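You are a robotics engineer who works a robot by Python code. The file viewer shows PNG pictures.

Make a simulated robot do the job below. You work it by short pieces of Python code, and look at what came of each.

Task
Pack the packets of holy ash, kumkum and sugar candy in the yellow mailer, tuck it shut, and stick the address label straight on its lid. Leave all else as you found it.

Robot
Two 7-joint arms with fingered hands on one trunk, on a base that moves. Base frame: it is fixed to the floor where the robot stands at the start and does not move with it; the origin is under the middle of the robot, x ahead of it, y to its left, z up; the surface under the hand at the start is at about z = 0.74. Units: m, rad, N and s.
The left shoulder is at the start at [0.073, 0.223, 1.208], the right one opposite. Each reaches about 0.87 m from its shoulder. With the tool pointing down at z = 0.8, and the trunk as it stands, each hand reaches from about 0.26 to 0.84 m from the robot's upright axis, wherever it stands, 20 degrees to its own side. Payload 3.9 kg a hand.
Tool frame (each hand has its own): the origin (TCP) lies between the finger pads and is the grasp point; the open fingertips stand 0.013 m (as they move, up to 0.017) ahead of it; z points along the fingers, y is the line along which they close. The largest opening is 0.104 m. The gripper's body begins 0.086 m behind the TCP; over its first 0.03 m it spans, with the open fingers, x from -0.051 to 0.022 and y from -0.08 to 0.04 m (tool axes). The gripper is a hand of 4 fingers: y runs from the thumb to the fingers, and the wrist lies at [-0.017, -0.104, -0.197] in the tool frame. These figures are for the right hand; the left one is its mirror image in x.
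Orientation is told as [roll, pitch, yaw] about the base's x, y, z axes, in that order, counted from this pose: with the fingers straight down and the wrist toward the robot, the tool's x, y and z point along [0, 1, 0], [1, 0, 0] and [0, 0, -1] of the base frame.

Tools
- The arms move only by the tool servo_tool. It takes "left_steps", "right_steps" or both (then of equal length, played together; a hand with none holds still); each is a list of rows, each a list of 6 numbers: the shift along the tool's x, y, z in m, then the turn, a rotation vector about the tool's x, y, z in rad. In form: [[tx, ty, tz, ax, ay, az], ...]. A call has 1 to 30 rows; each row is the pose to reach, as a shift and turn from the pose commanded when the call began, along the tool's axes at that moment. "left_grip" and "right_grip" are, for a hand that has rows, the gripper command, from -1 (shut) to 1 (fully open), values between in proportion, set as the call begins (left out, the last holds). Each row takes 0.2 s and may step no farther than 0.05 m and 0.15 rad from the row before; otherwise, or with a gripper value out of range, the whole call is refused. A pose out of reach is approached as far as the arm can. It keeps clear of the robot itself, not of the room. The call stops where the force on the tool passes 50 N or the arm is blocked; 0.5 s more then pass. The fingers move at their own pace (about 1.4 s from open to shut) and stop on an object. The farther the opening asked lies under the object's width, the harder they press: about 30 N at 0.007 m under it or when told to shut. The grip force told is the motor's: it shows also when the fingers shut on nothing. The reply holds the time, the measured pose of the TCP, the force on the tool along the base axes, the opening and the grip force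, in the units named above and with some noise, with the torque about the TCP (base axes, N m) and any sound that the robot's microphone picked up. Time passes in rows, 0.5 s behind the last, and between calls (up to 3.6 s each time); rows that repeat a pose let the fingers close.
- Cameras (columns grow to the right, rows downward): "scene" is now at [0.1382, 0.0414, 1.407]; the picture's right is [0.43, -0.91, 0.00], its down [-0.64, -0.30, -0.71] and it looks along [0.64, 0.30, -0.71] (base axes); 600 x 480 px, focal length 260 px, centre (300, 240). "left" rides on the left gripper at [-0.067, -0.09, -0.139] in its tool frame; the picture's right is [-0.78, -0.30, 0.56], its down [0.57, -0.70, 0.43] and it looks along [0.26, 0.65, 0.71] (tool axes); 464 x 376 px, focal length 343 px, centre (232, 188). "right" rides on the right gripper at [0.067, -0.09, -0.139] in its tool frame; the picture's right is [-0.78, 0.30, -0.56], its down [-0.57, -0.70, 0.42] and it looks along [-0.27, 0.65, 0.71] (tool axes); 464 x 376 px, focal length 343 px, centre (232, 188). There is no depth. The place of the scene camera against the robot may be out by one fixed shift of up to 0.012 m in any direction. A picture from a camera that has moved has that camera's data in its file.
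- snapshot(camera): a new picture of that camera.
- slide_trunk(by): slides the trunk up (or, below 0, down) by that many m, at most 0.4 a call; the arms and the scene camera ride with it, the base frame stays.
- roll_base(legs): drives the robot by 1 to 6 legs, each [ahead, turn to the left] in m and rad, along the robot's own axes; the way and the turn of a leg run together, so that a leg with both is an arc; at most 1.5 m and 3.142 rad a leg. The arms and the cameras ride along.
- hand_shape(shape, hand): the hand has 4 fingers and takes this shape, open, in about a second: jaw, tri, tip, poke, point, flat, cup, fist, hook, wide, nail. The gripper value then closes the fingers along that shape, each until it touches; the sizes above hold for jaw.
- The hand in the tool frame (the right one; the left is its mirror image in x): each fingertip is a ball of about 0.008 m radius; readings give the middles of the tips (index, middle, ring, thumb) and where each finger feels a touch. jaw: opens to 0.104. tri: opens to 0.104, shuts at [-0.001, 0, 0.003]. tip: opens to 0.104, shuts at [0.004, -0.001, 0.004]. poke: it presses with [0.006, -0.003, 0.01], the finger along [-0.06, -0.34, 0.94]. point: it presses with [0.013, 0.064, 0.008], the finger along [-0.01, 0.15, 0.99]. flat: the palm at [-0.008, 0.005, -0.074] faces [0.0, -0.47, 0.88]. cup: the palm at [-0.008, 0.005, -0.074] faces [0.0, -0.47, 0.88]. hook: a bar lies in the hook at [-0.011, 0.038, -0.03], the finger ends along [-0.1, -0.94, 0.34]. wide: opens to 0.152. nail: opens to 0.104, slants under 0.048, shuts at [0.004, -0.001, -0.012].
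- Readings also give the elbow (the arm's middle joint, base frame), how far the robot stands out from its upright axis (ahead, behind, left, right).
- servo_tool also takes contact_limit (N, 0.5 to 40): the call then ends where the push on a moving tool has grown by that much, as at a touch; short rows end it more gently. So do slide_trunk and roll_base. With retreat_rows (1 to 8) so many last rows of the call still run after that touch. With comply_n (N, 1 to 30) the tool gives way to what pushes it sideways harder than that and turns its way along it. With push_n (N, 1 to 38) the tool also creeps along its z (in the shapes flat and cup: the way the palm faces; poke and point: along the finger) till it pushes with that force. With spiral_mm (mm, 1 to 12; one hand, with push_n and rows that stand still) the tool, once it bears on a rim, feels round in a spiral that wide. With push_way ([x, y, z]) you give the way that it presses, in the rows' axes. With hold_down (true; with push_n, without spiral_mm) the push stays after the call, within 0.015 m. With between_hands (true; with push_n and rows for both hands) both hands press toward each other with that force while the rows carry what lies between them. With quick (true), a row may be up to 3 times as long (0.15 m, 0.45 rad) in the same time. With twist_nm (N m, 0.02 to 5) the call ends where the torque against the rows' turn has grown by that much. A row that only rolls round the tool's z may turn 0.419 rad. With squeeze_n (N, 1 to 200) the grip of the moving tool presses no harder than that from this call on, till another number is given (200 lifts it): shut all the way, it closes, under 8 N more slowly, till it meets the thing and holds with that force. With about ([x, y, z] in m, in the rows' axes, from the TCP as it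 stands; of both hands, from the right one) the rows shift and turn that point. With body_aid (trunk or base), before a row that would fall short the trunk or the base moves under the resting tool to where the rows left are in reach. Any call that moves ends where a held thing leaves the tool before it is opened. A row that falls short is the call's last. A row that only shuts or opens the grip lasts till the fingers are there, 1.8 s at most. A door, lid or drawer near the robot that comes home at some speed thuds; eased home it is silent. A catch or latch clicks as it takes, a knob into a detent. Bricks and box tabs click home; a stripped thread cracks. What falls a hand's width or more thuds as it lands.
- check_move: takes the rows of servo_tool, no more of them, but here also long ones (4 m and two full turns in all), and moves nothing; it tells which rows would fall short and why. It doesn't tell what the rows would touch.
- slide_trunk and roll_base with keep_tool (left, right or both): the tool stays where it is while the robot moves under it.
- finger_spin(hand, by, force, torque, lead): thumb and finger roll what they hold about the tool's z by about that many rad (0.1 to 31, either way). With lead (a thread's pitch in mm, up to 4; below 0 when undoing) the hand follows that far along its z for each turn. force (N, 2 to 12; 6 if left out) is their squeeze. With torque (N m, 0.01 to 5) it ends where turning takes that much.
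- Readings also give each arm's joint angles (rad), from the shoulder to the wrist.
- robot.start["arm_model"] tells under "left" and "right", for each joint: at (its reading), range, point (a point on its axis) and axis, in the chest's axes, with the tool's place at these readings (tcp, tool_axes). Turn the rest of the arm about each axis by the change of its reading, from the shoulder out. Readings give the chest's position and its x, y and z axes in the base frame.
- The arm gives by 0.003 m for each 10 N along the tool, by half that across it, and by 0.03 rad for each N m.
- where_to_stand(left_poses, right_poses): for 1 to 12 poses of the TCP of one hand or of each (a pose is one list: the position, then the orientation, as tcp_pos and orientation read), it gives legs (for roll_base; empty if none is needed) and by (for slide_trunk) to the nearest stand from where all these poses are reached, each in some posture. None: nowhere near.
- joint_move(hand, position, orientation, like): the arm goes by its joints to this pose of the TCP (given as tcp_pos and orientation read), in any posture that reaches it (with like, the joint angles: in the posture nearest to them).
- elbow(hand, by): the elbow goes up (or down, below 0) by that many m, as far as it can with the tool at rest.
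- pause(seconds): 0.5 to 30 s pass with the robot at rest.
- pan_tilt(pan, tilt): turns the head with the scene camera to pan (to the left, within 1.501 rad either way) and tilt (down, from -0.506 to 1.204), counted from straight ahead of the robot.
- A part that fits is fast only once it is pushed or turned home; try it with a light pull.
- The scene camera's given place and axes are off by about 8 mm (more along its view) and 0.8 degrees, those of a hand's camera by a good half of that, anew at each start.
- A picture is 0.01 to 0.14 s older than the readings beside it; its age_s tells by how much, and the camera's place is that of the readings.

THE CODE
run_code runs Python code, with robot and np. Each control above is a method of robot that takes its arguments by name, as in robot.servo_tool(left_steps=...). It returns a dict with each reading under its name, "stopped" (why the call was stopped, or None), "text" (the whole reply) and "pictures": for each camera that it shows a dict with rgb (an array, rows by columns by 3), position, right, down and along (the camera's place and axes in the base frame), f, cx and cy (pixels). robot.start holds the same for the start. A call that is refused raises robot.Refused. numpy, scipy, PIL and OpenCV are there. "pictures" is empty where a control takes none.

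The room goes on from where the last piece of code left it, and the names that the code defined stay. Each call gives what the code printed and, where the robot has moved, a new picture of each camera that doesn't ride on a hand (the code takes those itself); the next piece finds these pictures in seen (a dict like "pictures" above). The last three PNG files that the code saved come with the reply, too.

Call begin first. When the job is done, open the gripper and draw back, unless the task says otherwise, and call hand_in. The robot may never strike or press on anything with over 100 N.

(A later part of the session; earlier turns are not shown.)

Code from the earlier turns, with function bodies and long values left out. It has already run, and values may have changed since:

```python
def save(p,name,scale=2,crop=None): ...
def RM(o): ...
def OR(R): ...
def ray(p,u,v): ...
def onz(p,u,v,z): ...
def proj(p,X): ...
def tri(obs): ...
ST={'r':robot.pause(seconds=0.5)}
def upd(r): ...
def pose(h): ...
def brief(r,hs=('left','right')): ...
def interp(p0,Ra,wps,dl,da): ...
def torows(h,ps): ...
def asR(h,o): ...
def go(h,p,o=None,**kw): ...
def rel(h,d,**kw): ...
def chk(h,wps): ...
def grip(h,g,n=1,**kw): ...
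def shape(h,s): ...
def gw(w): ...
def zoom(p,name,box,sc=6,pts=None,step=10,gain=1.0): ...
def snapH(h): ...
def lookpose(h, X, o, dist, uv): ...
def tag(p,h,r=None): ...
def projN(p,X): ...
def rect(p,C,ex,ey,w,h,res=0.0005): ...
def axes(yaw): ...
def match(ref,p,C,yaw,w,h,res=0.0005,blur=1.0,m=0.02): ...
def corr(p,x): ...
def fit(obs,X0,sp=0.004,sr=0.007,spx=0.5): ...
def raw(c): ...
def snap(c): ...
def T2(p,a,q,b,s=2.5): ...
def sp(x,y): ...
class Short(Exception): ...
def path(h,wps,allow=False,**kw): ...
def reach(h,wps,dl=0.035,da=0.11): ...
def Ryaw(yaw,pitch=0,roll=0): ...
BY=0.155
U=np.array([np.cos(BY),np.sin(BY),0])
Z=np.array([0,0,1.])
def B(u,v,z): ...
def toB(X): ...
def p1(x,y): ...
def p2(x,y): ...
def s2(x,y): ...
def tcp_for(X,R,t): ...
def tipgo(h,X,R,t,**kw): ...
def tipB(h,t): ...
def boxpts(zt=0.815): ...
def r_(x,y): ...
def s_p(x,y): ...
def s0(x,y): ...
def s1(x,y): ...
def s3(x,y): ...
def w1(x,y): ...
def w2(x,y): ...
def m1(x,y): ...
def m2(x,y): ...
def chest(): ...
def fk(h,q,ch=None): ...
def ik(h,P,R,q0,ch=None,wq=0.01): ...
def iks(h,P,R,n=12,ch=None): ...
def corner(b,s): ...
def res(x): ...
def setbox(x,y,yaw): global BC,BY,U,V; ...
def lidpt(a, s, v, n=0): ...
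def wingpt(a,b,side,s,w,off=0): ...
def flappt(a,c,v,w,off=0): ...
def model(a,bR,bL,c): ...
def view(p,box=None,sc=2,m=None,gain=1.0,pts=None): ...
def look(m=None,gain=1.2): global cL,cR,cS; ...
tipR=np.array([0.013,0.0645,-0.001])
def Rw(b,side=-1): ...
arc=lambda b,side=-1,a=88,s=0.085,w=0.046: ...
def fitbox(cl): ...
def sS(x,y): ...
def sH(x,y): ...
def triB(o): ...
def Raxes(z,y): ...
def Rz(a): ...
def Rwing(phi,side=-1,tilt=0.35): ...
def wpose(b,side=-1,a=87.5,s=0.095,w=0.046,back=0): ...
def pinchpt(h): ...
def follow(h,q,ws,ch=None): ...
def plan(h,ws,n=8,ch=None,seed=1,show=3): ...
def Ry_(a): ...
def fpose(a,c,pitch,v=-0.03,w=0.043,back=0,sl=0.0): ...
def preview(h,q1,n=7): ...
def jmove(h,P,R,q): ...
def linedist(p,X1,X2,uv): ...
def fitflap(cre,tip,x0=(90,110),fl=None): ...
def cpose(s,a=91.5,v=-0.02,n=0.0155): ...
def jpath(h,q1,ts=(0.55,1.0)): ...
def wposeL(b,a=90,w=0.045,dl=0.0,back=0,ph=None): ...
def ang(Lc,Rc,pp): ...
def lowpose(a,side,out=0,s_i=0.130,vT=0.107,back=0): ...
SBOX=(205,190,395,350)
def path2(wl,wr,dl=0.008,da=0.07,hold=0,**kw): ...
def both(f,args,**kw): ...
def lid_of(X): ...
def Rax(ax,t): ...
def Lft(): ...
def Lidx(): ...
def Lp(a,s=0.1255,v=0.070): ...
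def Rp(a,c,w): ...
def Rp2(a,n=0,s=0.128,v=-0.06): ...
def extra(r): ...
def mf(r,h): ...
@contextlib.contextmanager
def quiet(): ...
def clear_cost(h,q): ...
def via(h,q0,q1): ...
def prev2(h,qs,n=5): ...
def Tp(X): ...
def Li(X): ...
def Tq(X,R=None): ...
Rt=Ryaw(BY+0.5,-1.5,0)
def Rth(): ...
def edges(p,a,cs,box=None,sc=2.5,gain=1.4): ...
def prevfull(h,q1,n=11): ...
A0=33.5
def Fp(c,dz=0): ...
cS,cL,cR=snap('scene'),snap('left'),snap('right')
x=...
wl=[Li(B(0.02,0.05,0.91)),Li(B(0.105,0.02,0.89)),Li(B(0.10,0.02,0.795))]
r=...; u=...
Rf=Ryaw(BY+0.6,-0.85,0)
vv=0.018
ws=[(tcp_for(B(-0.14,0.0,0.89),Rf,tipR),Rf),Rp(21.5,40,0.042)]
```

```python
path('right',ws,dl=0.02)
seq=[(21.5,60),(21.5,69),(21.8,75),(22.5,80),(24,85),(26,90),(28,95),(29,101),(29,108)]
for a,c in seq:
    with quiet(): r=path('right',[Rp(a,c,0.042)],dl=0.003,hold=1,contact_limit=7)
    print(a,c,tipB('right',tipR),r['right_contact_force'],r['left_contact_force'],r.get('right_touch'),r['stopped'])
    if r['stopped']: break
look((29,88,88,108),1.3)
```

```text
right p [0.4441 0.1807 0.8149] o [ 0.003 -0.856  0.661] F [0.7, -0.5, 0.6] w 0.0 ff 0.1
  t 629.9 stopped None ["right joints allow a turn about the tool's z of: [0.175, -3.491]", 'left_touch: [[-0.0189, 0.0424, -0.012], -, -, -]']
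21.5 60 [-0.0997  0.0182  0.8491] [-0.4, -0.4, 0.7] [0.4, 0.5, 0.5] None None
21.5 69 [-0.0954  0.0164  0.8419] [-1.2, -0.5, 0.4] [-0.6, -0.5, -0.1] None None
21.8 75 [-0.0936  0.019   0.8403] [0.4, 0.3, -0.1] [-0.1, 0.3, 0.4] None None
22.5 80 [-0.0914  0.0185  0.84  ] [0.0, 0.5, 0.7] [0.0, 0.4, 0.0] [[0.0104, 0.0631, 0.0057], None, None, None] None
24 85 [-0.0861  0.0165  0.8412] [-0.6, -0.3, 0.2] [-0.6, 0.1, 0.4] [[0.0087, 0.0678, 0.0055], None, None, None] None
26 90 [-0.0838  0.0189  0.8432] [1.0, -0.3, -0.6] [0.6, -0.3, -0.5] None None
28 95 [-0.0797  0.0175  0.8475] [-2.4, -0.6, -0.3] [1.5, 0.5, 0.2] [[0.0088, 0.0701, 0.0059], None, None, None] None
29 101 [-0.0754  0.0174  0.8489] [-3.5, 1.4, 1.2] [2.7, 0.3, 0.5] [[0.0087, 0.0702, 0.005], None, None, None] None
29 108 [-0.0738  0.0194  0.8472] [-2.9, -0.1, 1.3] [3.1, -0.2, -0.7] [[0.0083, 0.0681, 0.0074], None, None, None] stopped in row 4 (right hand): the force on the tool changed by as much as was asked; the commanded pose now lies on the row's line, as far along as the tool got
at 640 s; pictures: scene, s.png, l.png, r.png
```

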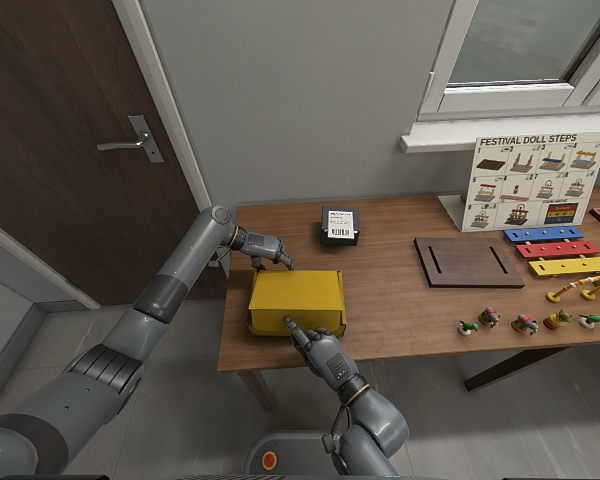

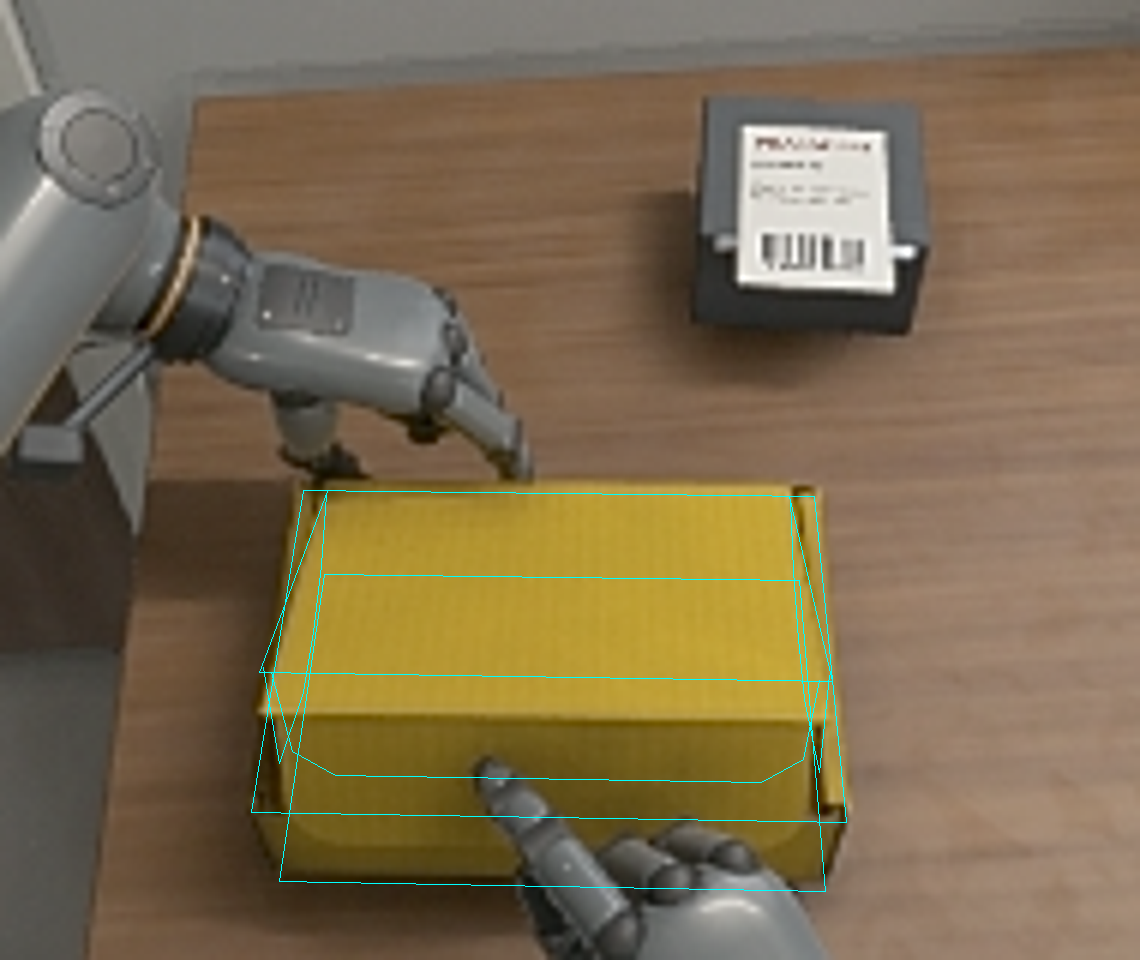

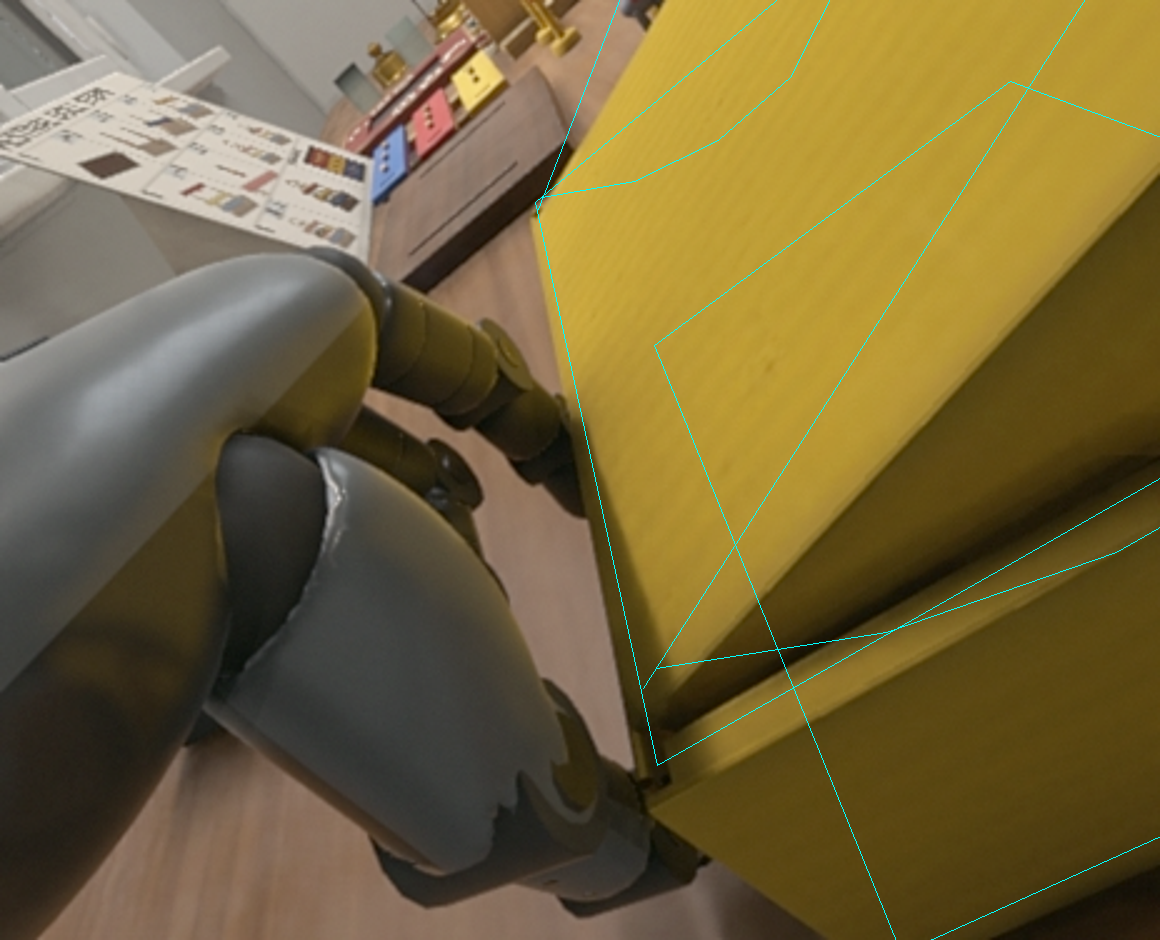

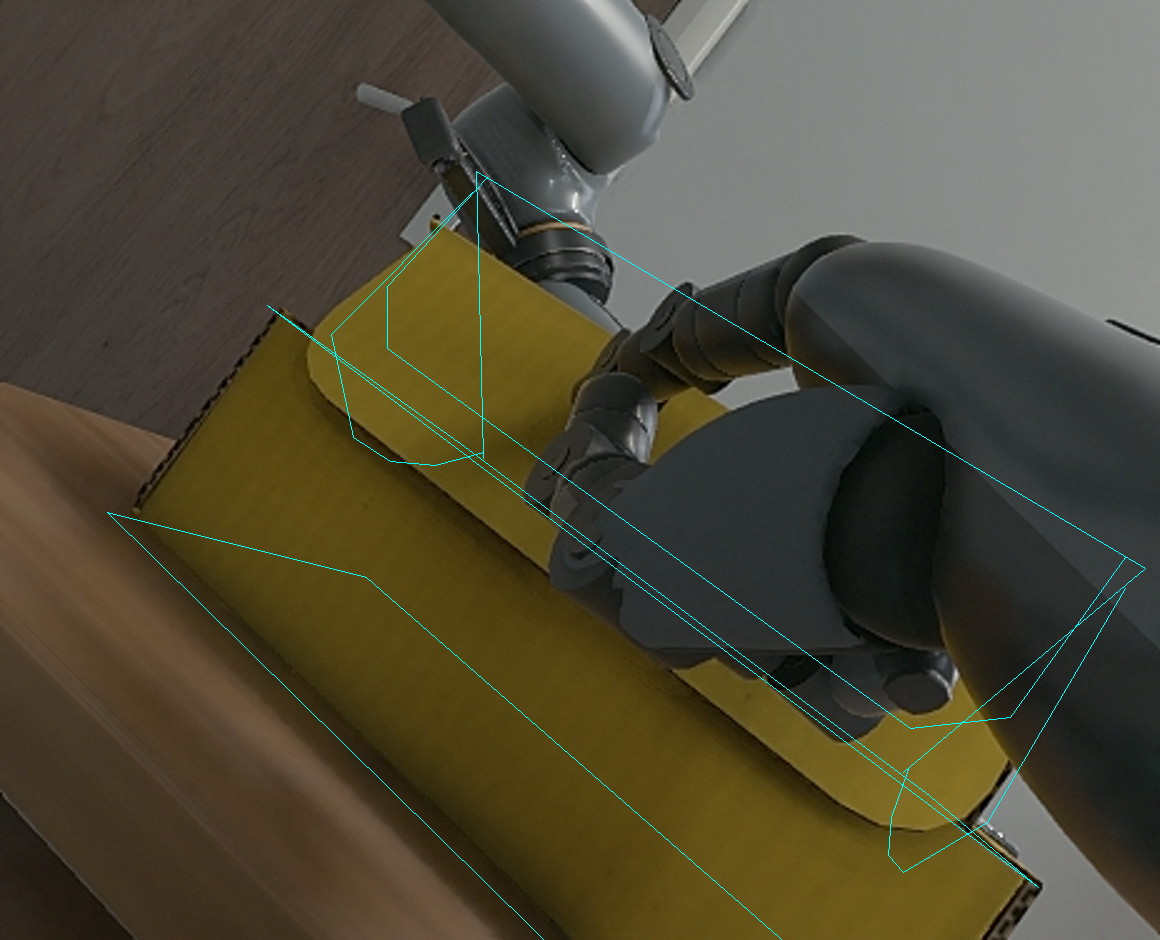

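```python
with quiet():
    rel('right',-0.012*U+0.004*Z,dl=0.004)
    go('right',tcp_for(B(-0.15,0.0,0.87),Rf,tipR),Rf,dl=0.015)
Rt2=Ryaw(BY+0.55,-0.85,0)
ws=[(B(-0.17,-0.02,0.90),Rt2)]
assert reach('right',ws); path('right',ws)
shape('right','tip')
with quiet(): robot_r=upd(robot.pause(seconds=1))
thR=np.array(ST['r']['right_fingertips'][3]);print(thR,ST['r']['right_joint angles'],ST['r'].get('left_touch'),toB(Lidx()))
look((21,88,88,72),1.3)
```

```text
right every row is in reach
right p [0.4091 0.1737 0.8975] o [-0.004 -0.841  0.62 ] F [-0.4, 0.2, 0.1] w 0.096 ff 0.0
  t 644.1 stopped None ["right joints allow a turn about the tool's z of: [0.0, -1.222]"]
right tip [[0.0118, 0.0584, 0.0028], [-0.011, -0.0043, -0.046], [-0.0301, -0.0081, -0.0553], [0.0022, -0.0549, 0.003]] 0.0926
[ 0.0005 -0.0599  0.0012] [-1.047, 0.372, -0.874, 2.414, -0.11, 0.105, -0.332] None [0.0879 0.019  0.7954]
at 646 s; pictures: scene, s.png, l.png, r.png
```

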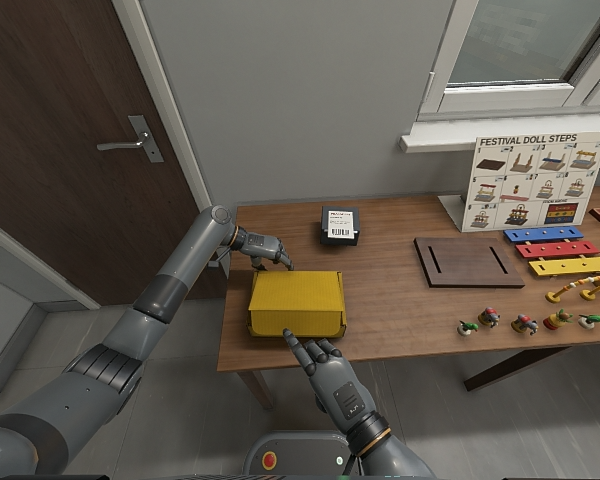

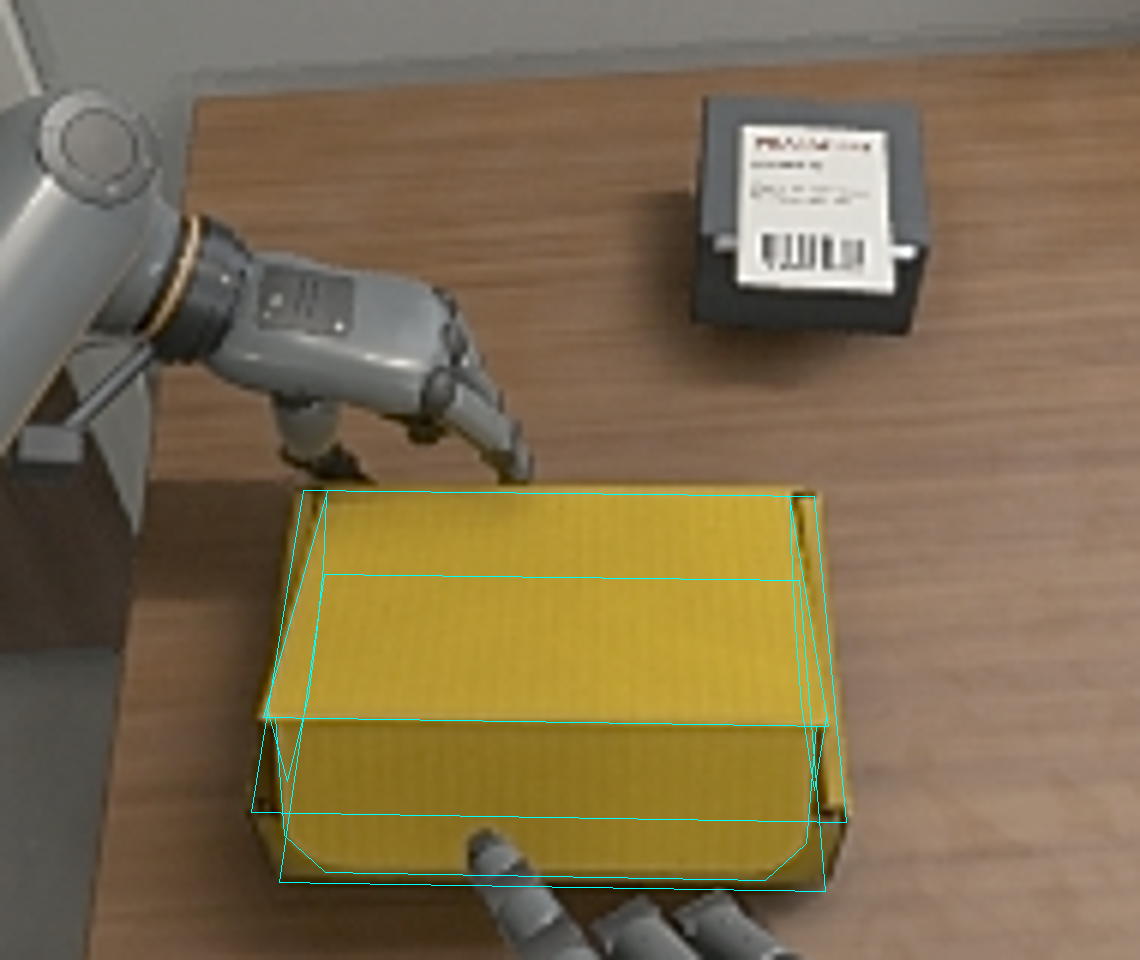

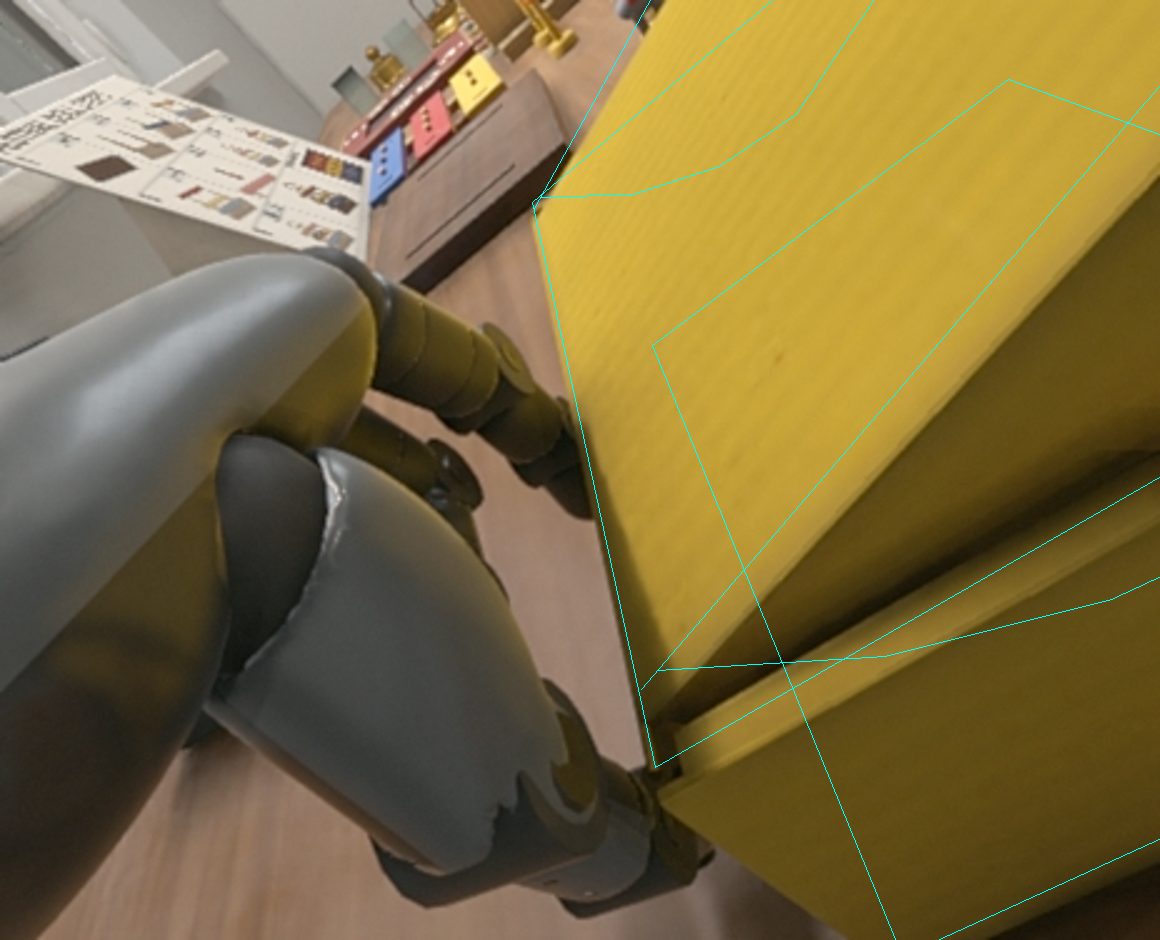

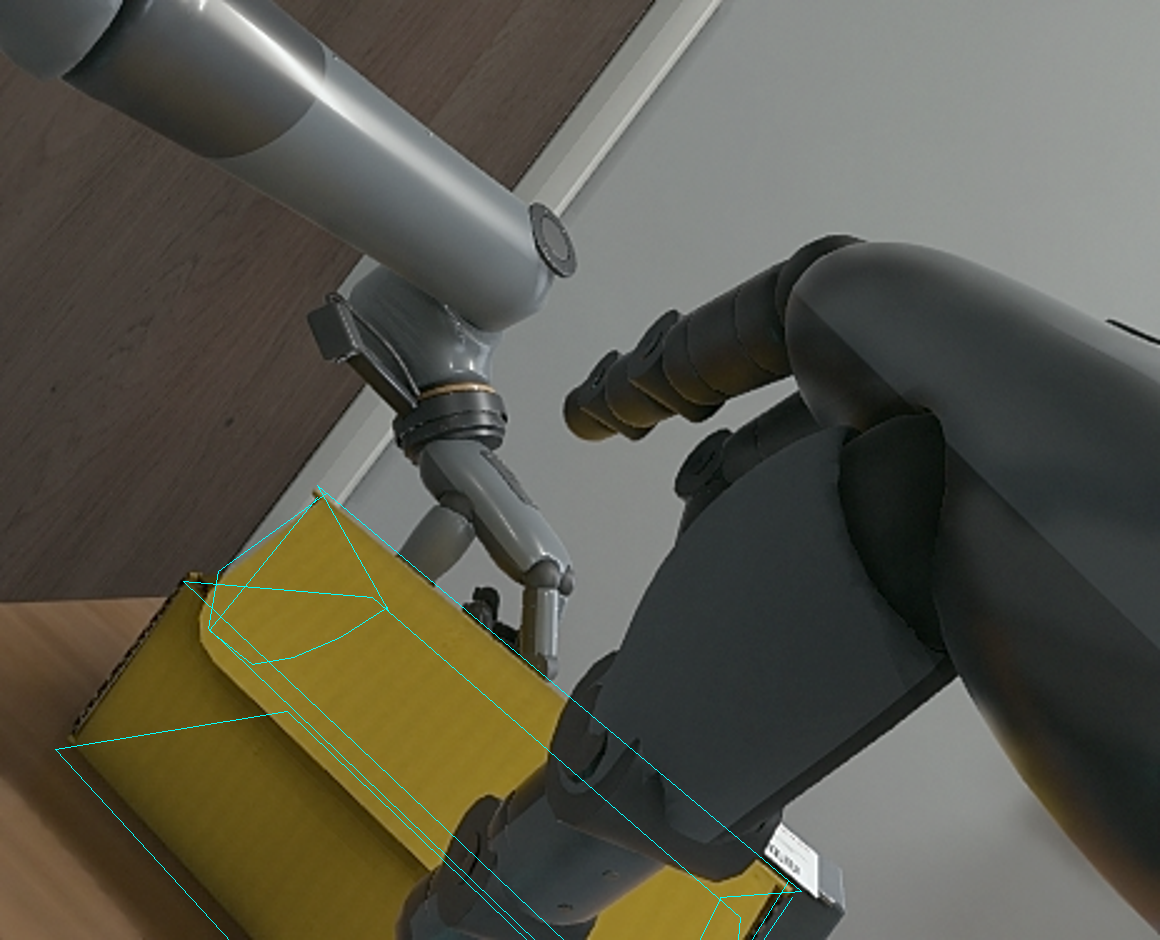

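```python
x=fitbox([(cS,(1,-1,1),sS(821,489)),(cS,(-1,-1,1),sS(847,816)),(cS,(-1,1,1),sS(251,806)),(cR,(-1,1,1),sH(192,573)),(cR,(-1,1,0),sH(66,744))])
setbox(*x)
edges(cR,19.5,(65,70,75,80,85),(0,170,340,376),3.5).save('r.png');edges(cS,19.5,(65,70,75,80,85),(235,280,360,350),9).save('s.png')
```

```text
[0.5784 0.2065 0.0527] [-1.   0.7 -1.2  0.3 -0.4 -1.3 -0.7  2.6 -0.  -0.3]
at 646 s; pictures: r.png, s.png
```

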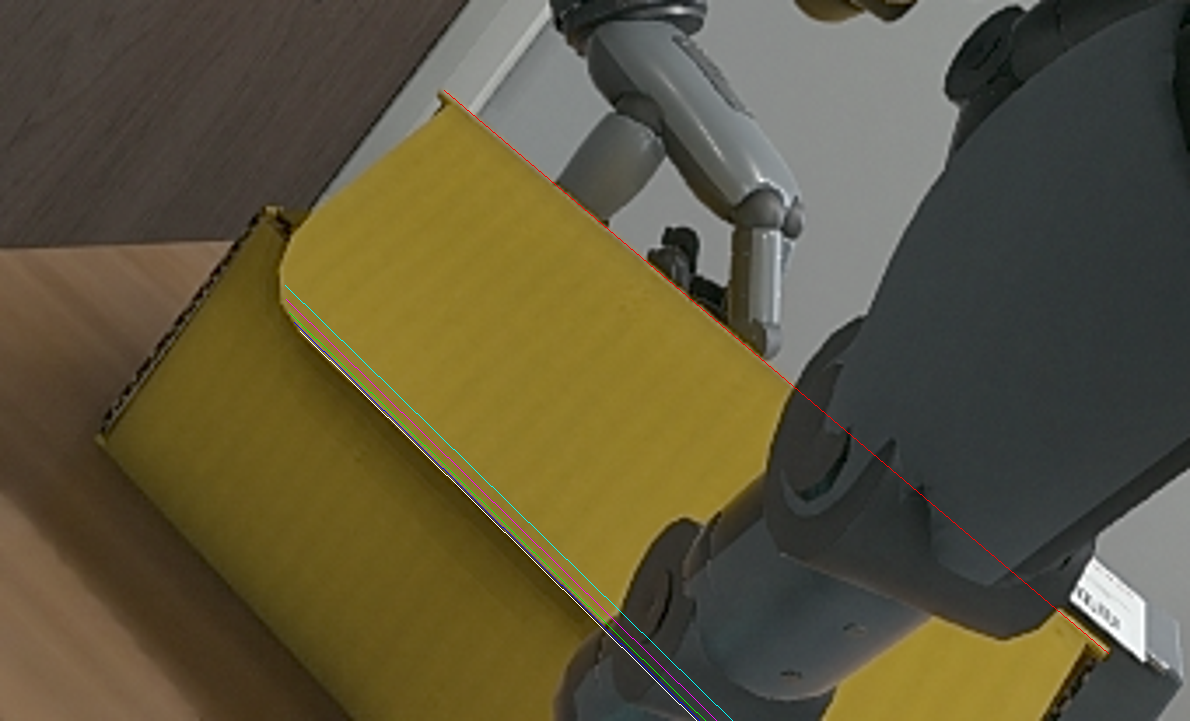

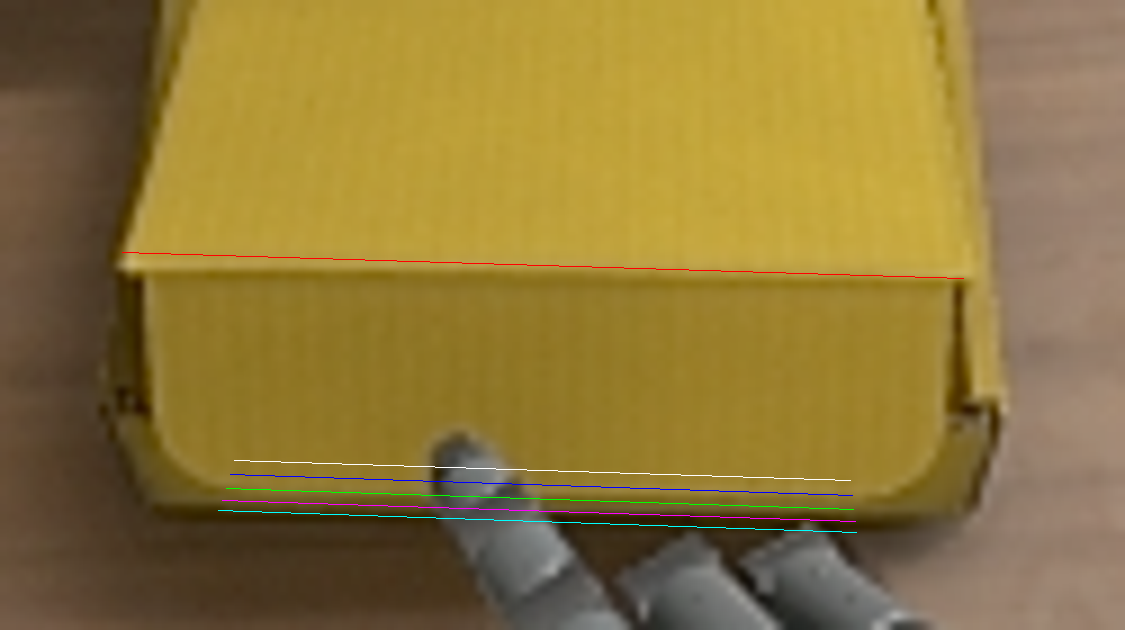

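```python
import datetime;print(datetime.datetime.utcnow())
setbox(0.5775,0.2055,0.066)
for u in np.arange(0.0865,0.080,-0.001):
    with quiet(): r=path('left',[Li(B(u,0.02,0.795))],dl=0.003,hold=1)
    if r.get('left_touch'): break
print(u,toB(Lidx()))
def Tq(X,R=None):
    R=Rt2 if R is None else R; return (tcp_for(X,R,ST['r']['right_fingertips'][3]),R)
def Tf(a,c,w=0.038): return Tq(flappt(a,c,vv,w,0.0095))
ws=[Tq(B(-0.13,vv,0.845)),Tf(19.5,65)]
assert reach('right',ws+[Tf(29,107),Tf(20,106)])
path('right',ws,dl=0.015)
for a,c in [(19.5,77),(20,83),(21,88),(23,91),(26,95),(28.5,100),(28.5,106)]:
    with quiet(): r=path('right',[Tf(a,c)],dl=0.003,hold=3,contact_limit=6)
    print(a,c,toB(Rth()),mf(r,'right'),r.get('right_touch'),r['right_fingertips'][3],r['stopped'])
    if r['stopped']: break
look((28.5,88,88,106),1.3)
```

```text
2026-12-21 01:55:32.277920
0.08549999999999999 [0.0863 0.018  0.794 ]
right right hand would fall short: row 2, 3, 4 (row 2: the arm would meet the robot's body; short by 0.031 m and 0.0 rad; another posture of the arm reaches the last pose; with body_aid the robot looks for a place from which the rows are in reach)
Traceback (most recent call last):
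  File "code141", line 11, in <module>
    assert reach('right',ws+[Tf(29,107),Tf(20,106)])
           ~~~~~^^^^^^^^^^^^^^^^^^^^^^^^^^^^^^^^^^^^
AssertionError
at 650 s; pictures: scene
```

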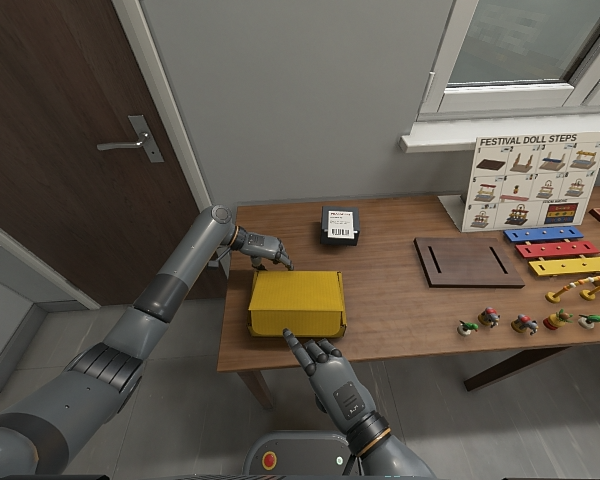

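```python
for yw,pt in ((0.55,-1.0),(0.2,-0.85),(0.2,-1.0),(0.9,-0.85),(0.4,-1.1),(0.0,-1.0)):
    Rt2=Ryaw(BY+yw,pt,0)
    print(yw,pt,reach('right',[Tq(B(-0.13,vv,0.845)),Tf(19.5,65),Tf(29,107),Tf(20,106)]))
```

```text
right every row is in reach
0.55 -1.0 True
right right hand would fall short: row 1, 2, 3, 4, 5 (row 1: the arm would meet the robot's body; short by 0.044 m and 0.175 rad; another posture of the arm reaches the last pose; with body_aid the robot looks for a place from which the rows are in reach)
0.2 -0.85 False
right right hand would fall short: row 1, 2, 3, 4, 5 (row 1: the arm would meet the robot's body; short by 0.021 m and 0.105 rad; another posture of the arm reaches the last pose; with body_aid the robot looks for a place from which the rows are in reach)
0.2 -1.0 False
right every row is in reach
0.9 -0.85 True
right right hand would fall short: row 1 (row 1: the arm would meet the robot's body; short by 0.009 m and 0.035 rad; another posture of the arm reaches the last pose; with body_aid the robot looks for a place from which the rows are in reach)
0.4 -1.1 False
right right hand would fall short: row 1, 2, 3, 4, 5, 6 (row 1: the arm would meet the robot's body; short by 0.026 m and 0.192 rad; another posture of the arm reaches the last pose; with body_aid the robot looks for a place from which the rows are in reach)
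0.0 -1.0 False
at 652 s; pictures: scene
```

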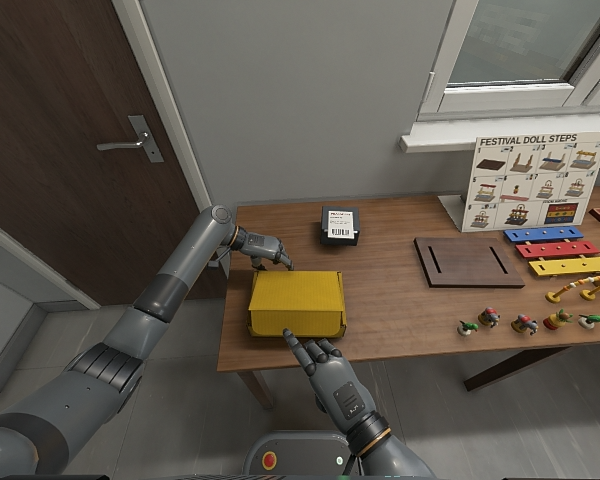

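```python
Rt2=Ryaw(BY+0.7,-0.93,0)
ws=[Tq(B(-0.13,vv,0.845)),Tf(19.5,65)]
assert reach('right',ws+[Tf(29,107),Tf(20,106)])
path('right',ws,dl=0.015)
for a,c in [(19.5,77),(20,83),(21,88),(23,91),(26,95),(28.5,100),(28.5,106)]:
    with quiet(): r=path('right',[Tf(a,c)],dl=0.003,hold=3,contact_limit=6)
    print(a,c,toB(Rth()),mf(r,'right'),r.get('right_touch'),r['right_fingertips'][3],r['stopped'])
    if r['stopped']: break
look((28.5,88,88,106),1.3)
```

```text
right every row is in reach
right p [0.5045 0.2403 0.8917] o [ 0.005 -0.931  0.757] F [-0.3, 0.1, -0.5] w 0.0972 ff 0.0
  t 656.6 stopped None ["right joints allow a turn about the tool's z of: [0.175, -3.142]", 'left_touch: [[-0.0185, 0.042, -0.0121], -, -, -]']
19.5 77 [-0.0912  0.018   0.8367] [0.11, 0.01, -0.09] None [0.0005, -0.0599, 0.0012] None
20 83 [-0.0869  0.0167  0.833 ] [-0.8, 0.12, -0.19] [None, None, None, [-0.0047, -0.0635, 0.0076]] [0.0005, -0.0599, 0.0012] None
21 88 [-0.0856  0.0172  0.837 ] [-1.03, -0.23, 0.07] [None, None, None, [-0.0057, -0.0652, 0.0079]] [-0.0003, -0.059, 0.0005] None
23 91 [-0.0823  0.0211  0.8418] [-1.53, -0.25, -0.01] [None, None, None, [-0.0048, -0.063, 0.0088]] [0.0014, -0.056, 0.0009] None
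26 95 [-0.0793  0.0188  0.8446] [-2.15, -0.02, 0.27] [None, None, None, [-0.0047, -0.0613, 0.0087]] [0.0014, -0.056, 0.0009] None
28.5 100 [-0.0739  0.0181  0.8507] [-3.54, 0.24, 1.15] [None, None, None, [-0.0043, -0.0619, 0.0094]] [0.0009, -0.0558, 0.0029] None
28.5 106 [-0.0733  0.0166  0.8498] [-6.91, -0.07, 4.48] [None, None, None, [-0.0068, -0.0623, 0.0081]] [-0.0009, -0.0559, 0.0015] stopped in row 4 (right hand): the force on the tool changed by as much as was asked; the commanded pose now lies on the row's line, as far along as the tool got
at 667 s; pictures: scene, s.png, l.png, r.png
```

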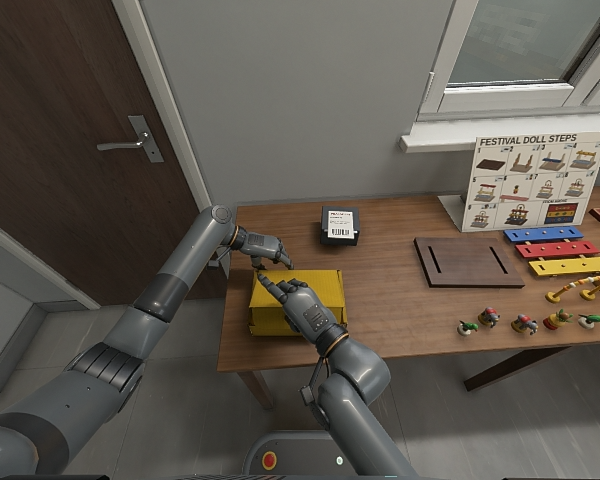

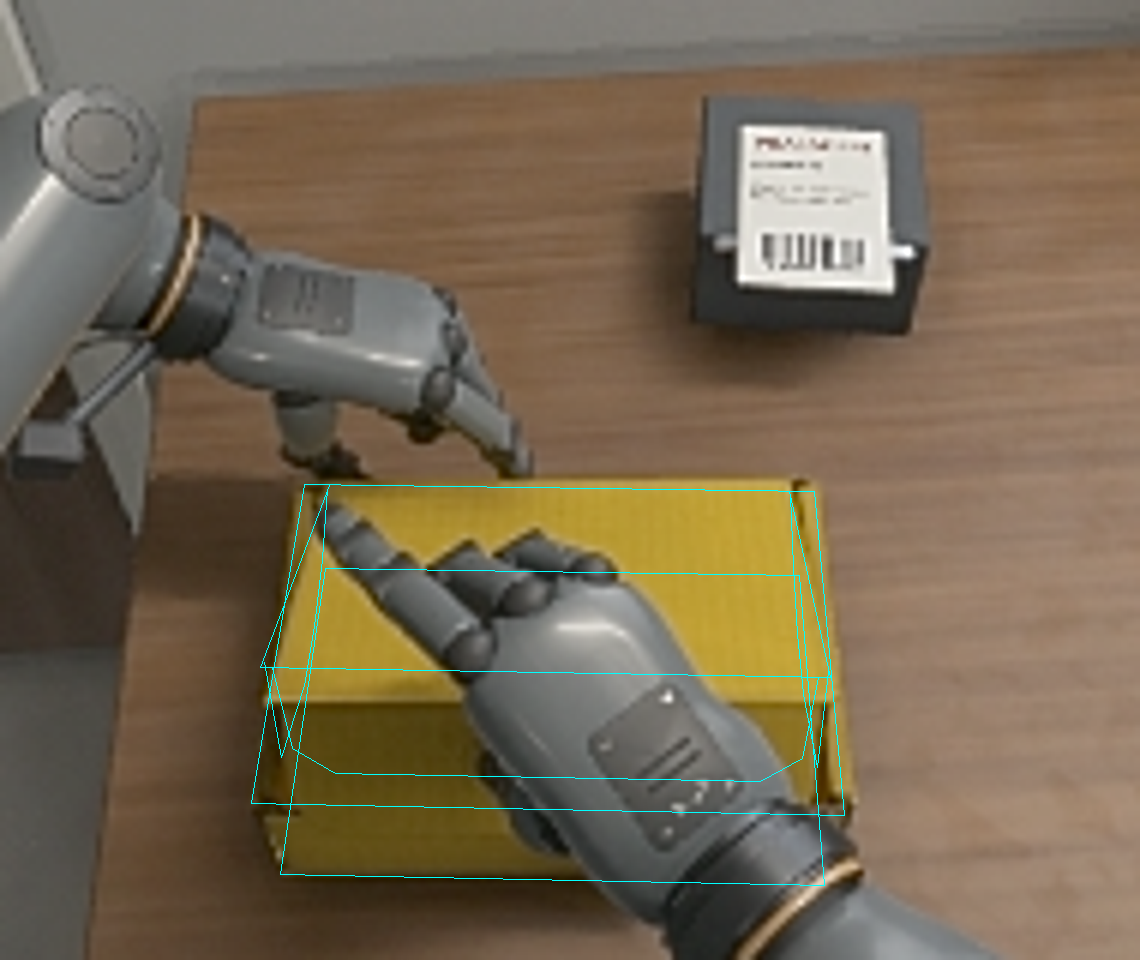

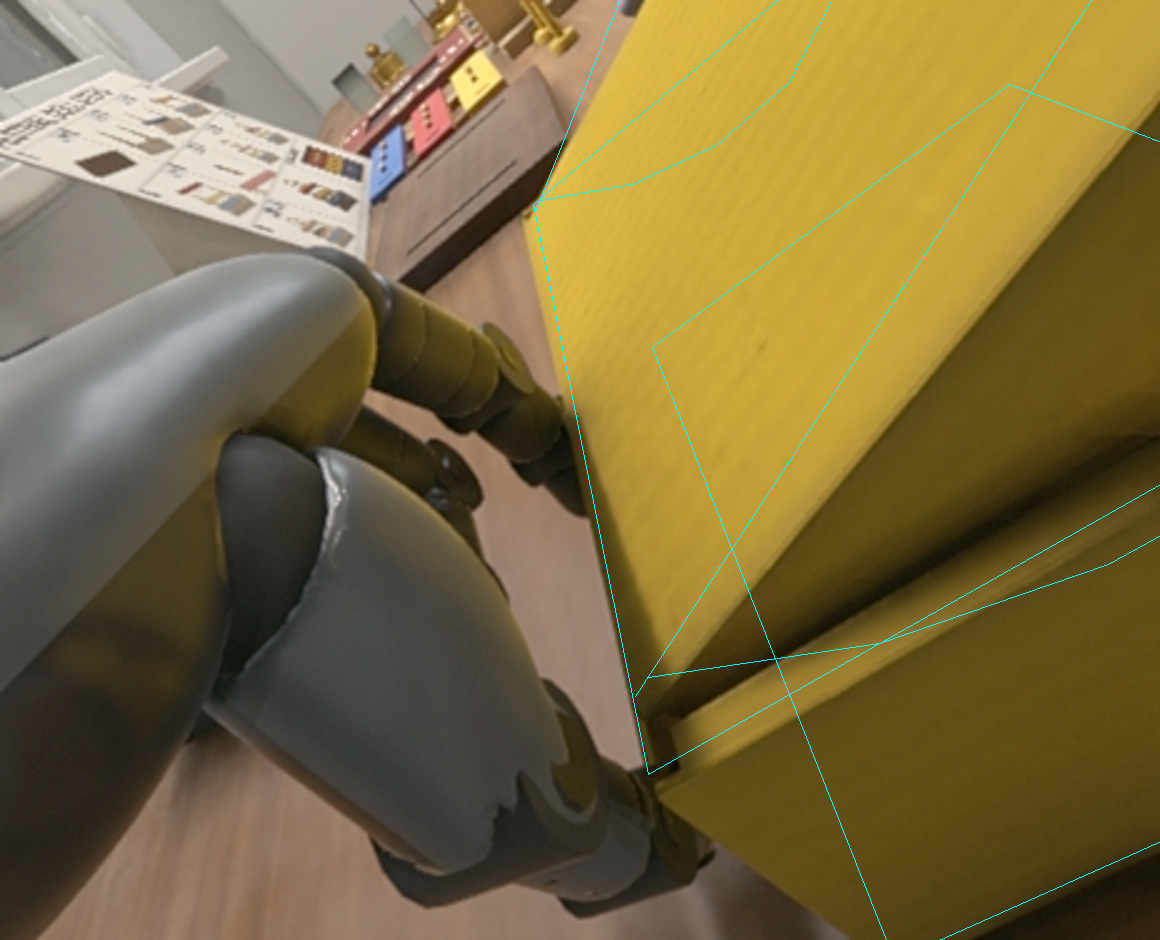

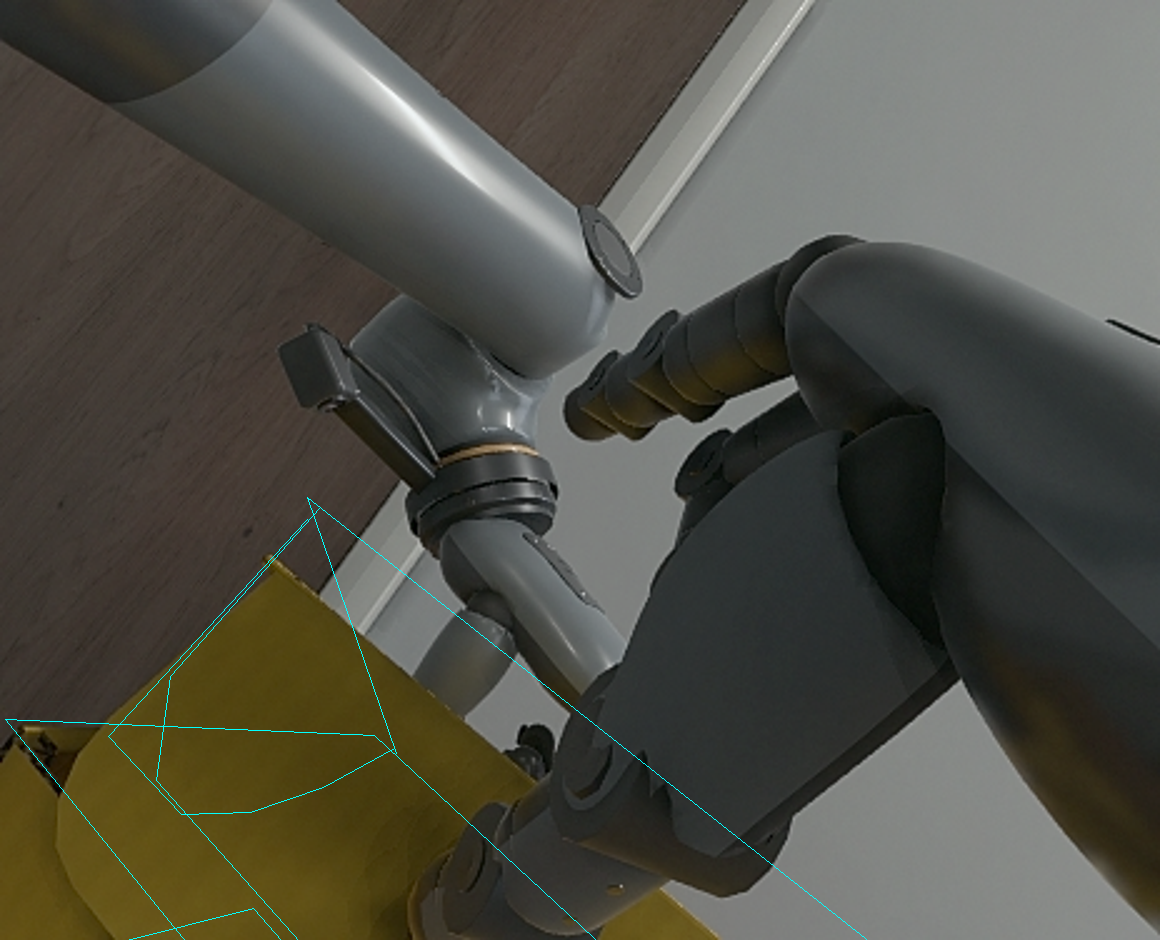

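```python
for a,c in ((22,93),(26,95),(30,98),(32,100)): print(toB(flappt(a,c,vv,0.02,0.0095)))
ws=[Tq(flappt(a,c,vv,0.02,0.0095)+0.0015*U) for a,c in ((22.5,93),(26,94),(30,97),(33,100))]
assert reach('right',ws)
r=path('right',ws,dl=0.005,hold=2)
print(toB(Rth()),mf(r,'right'),mf(r,'left'))
look((31,88,88,100),1.3)
```

```text
[-0.0759  0.018   0.8527]
[-0.0723  0.018   0.8625]
[-0.0678  0.018   0.8718]
[-0.0652  0.018   0.8761]
right every row is in reach
right p [0.5359 0.2425 0.9252] o [-0.001 -0.933  0.766] F [-2.4, -0.2, 1.7] w 0.0927 ff 0.1
  t 671.5 stopped None ["right joints allow a turn about the tool's z of: [0.175, -3.142]", 'left_touch: [[-0.0177, 0.0419, -0.0112], -, -, -]', 'right_touch: [-, -, -, [-0.0065, -0.0615, 0.0089]]']
[-0.0649  0.0196  0.8795] [-3.45, -0.13, 0.83] [2.42, 0.01, 0.11]
at 672 s; pictures: scene, s.png, l.png, r.png
```

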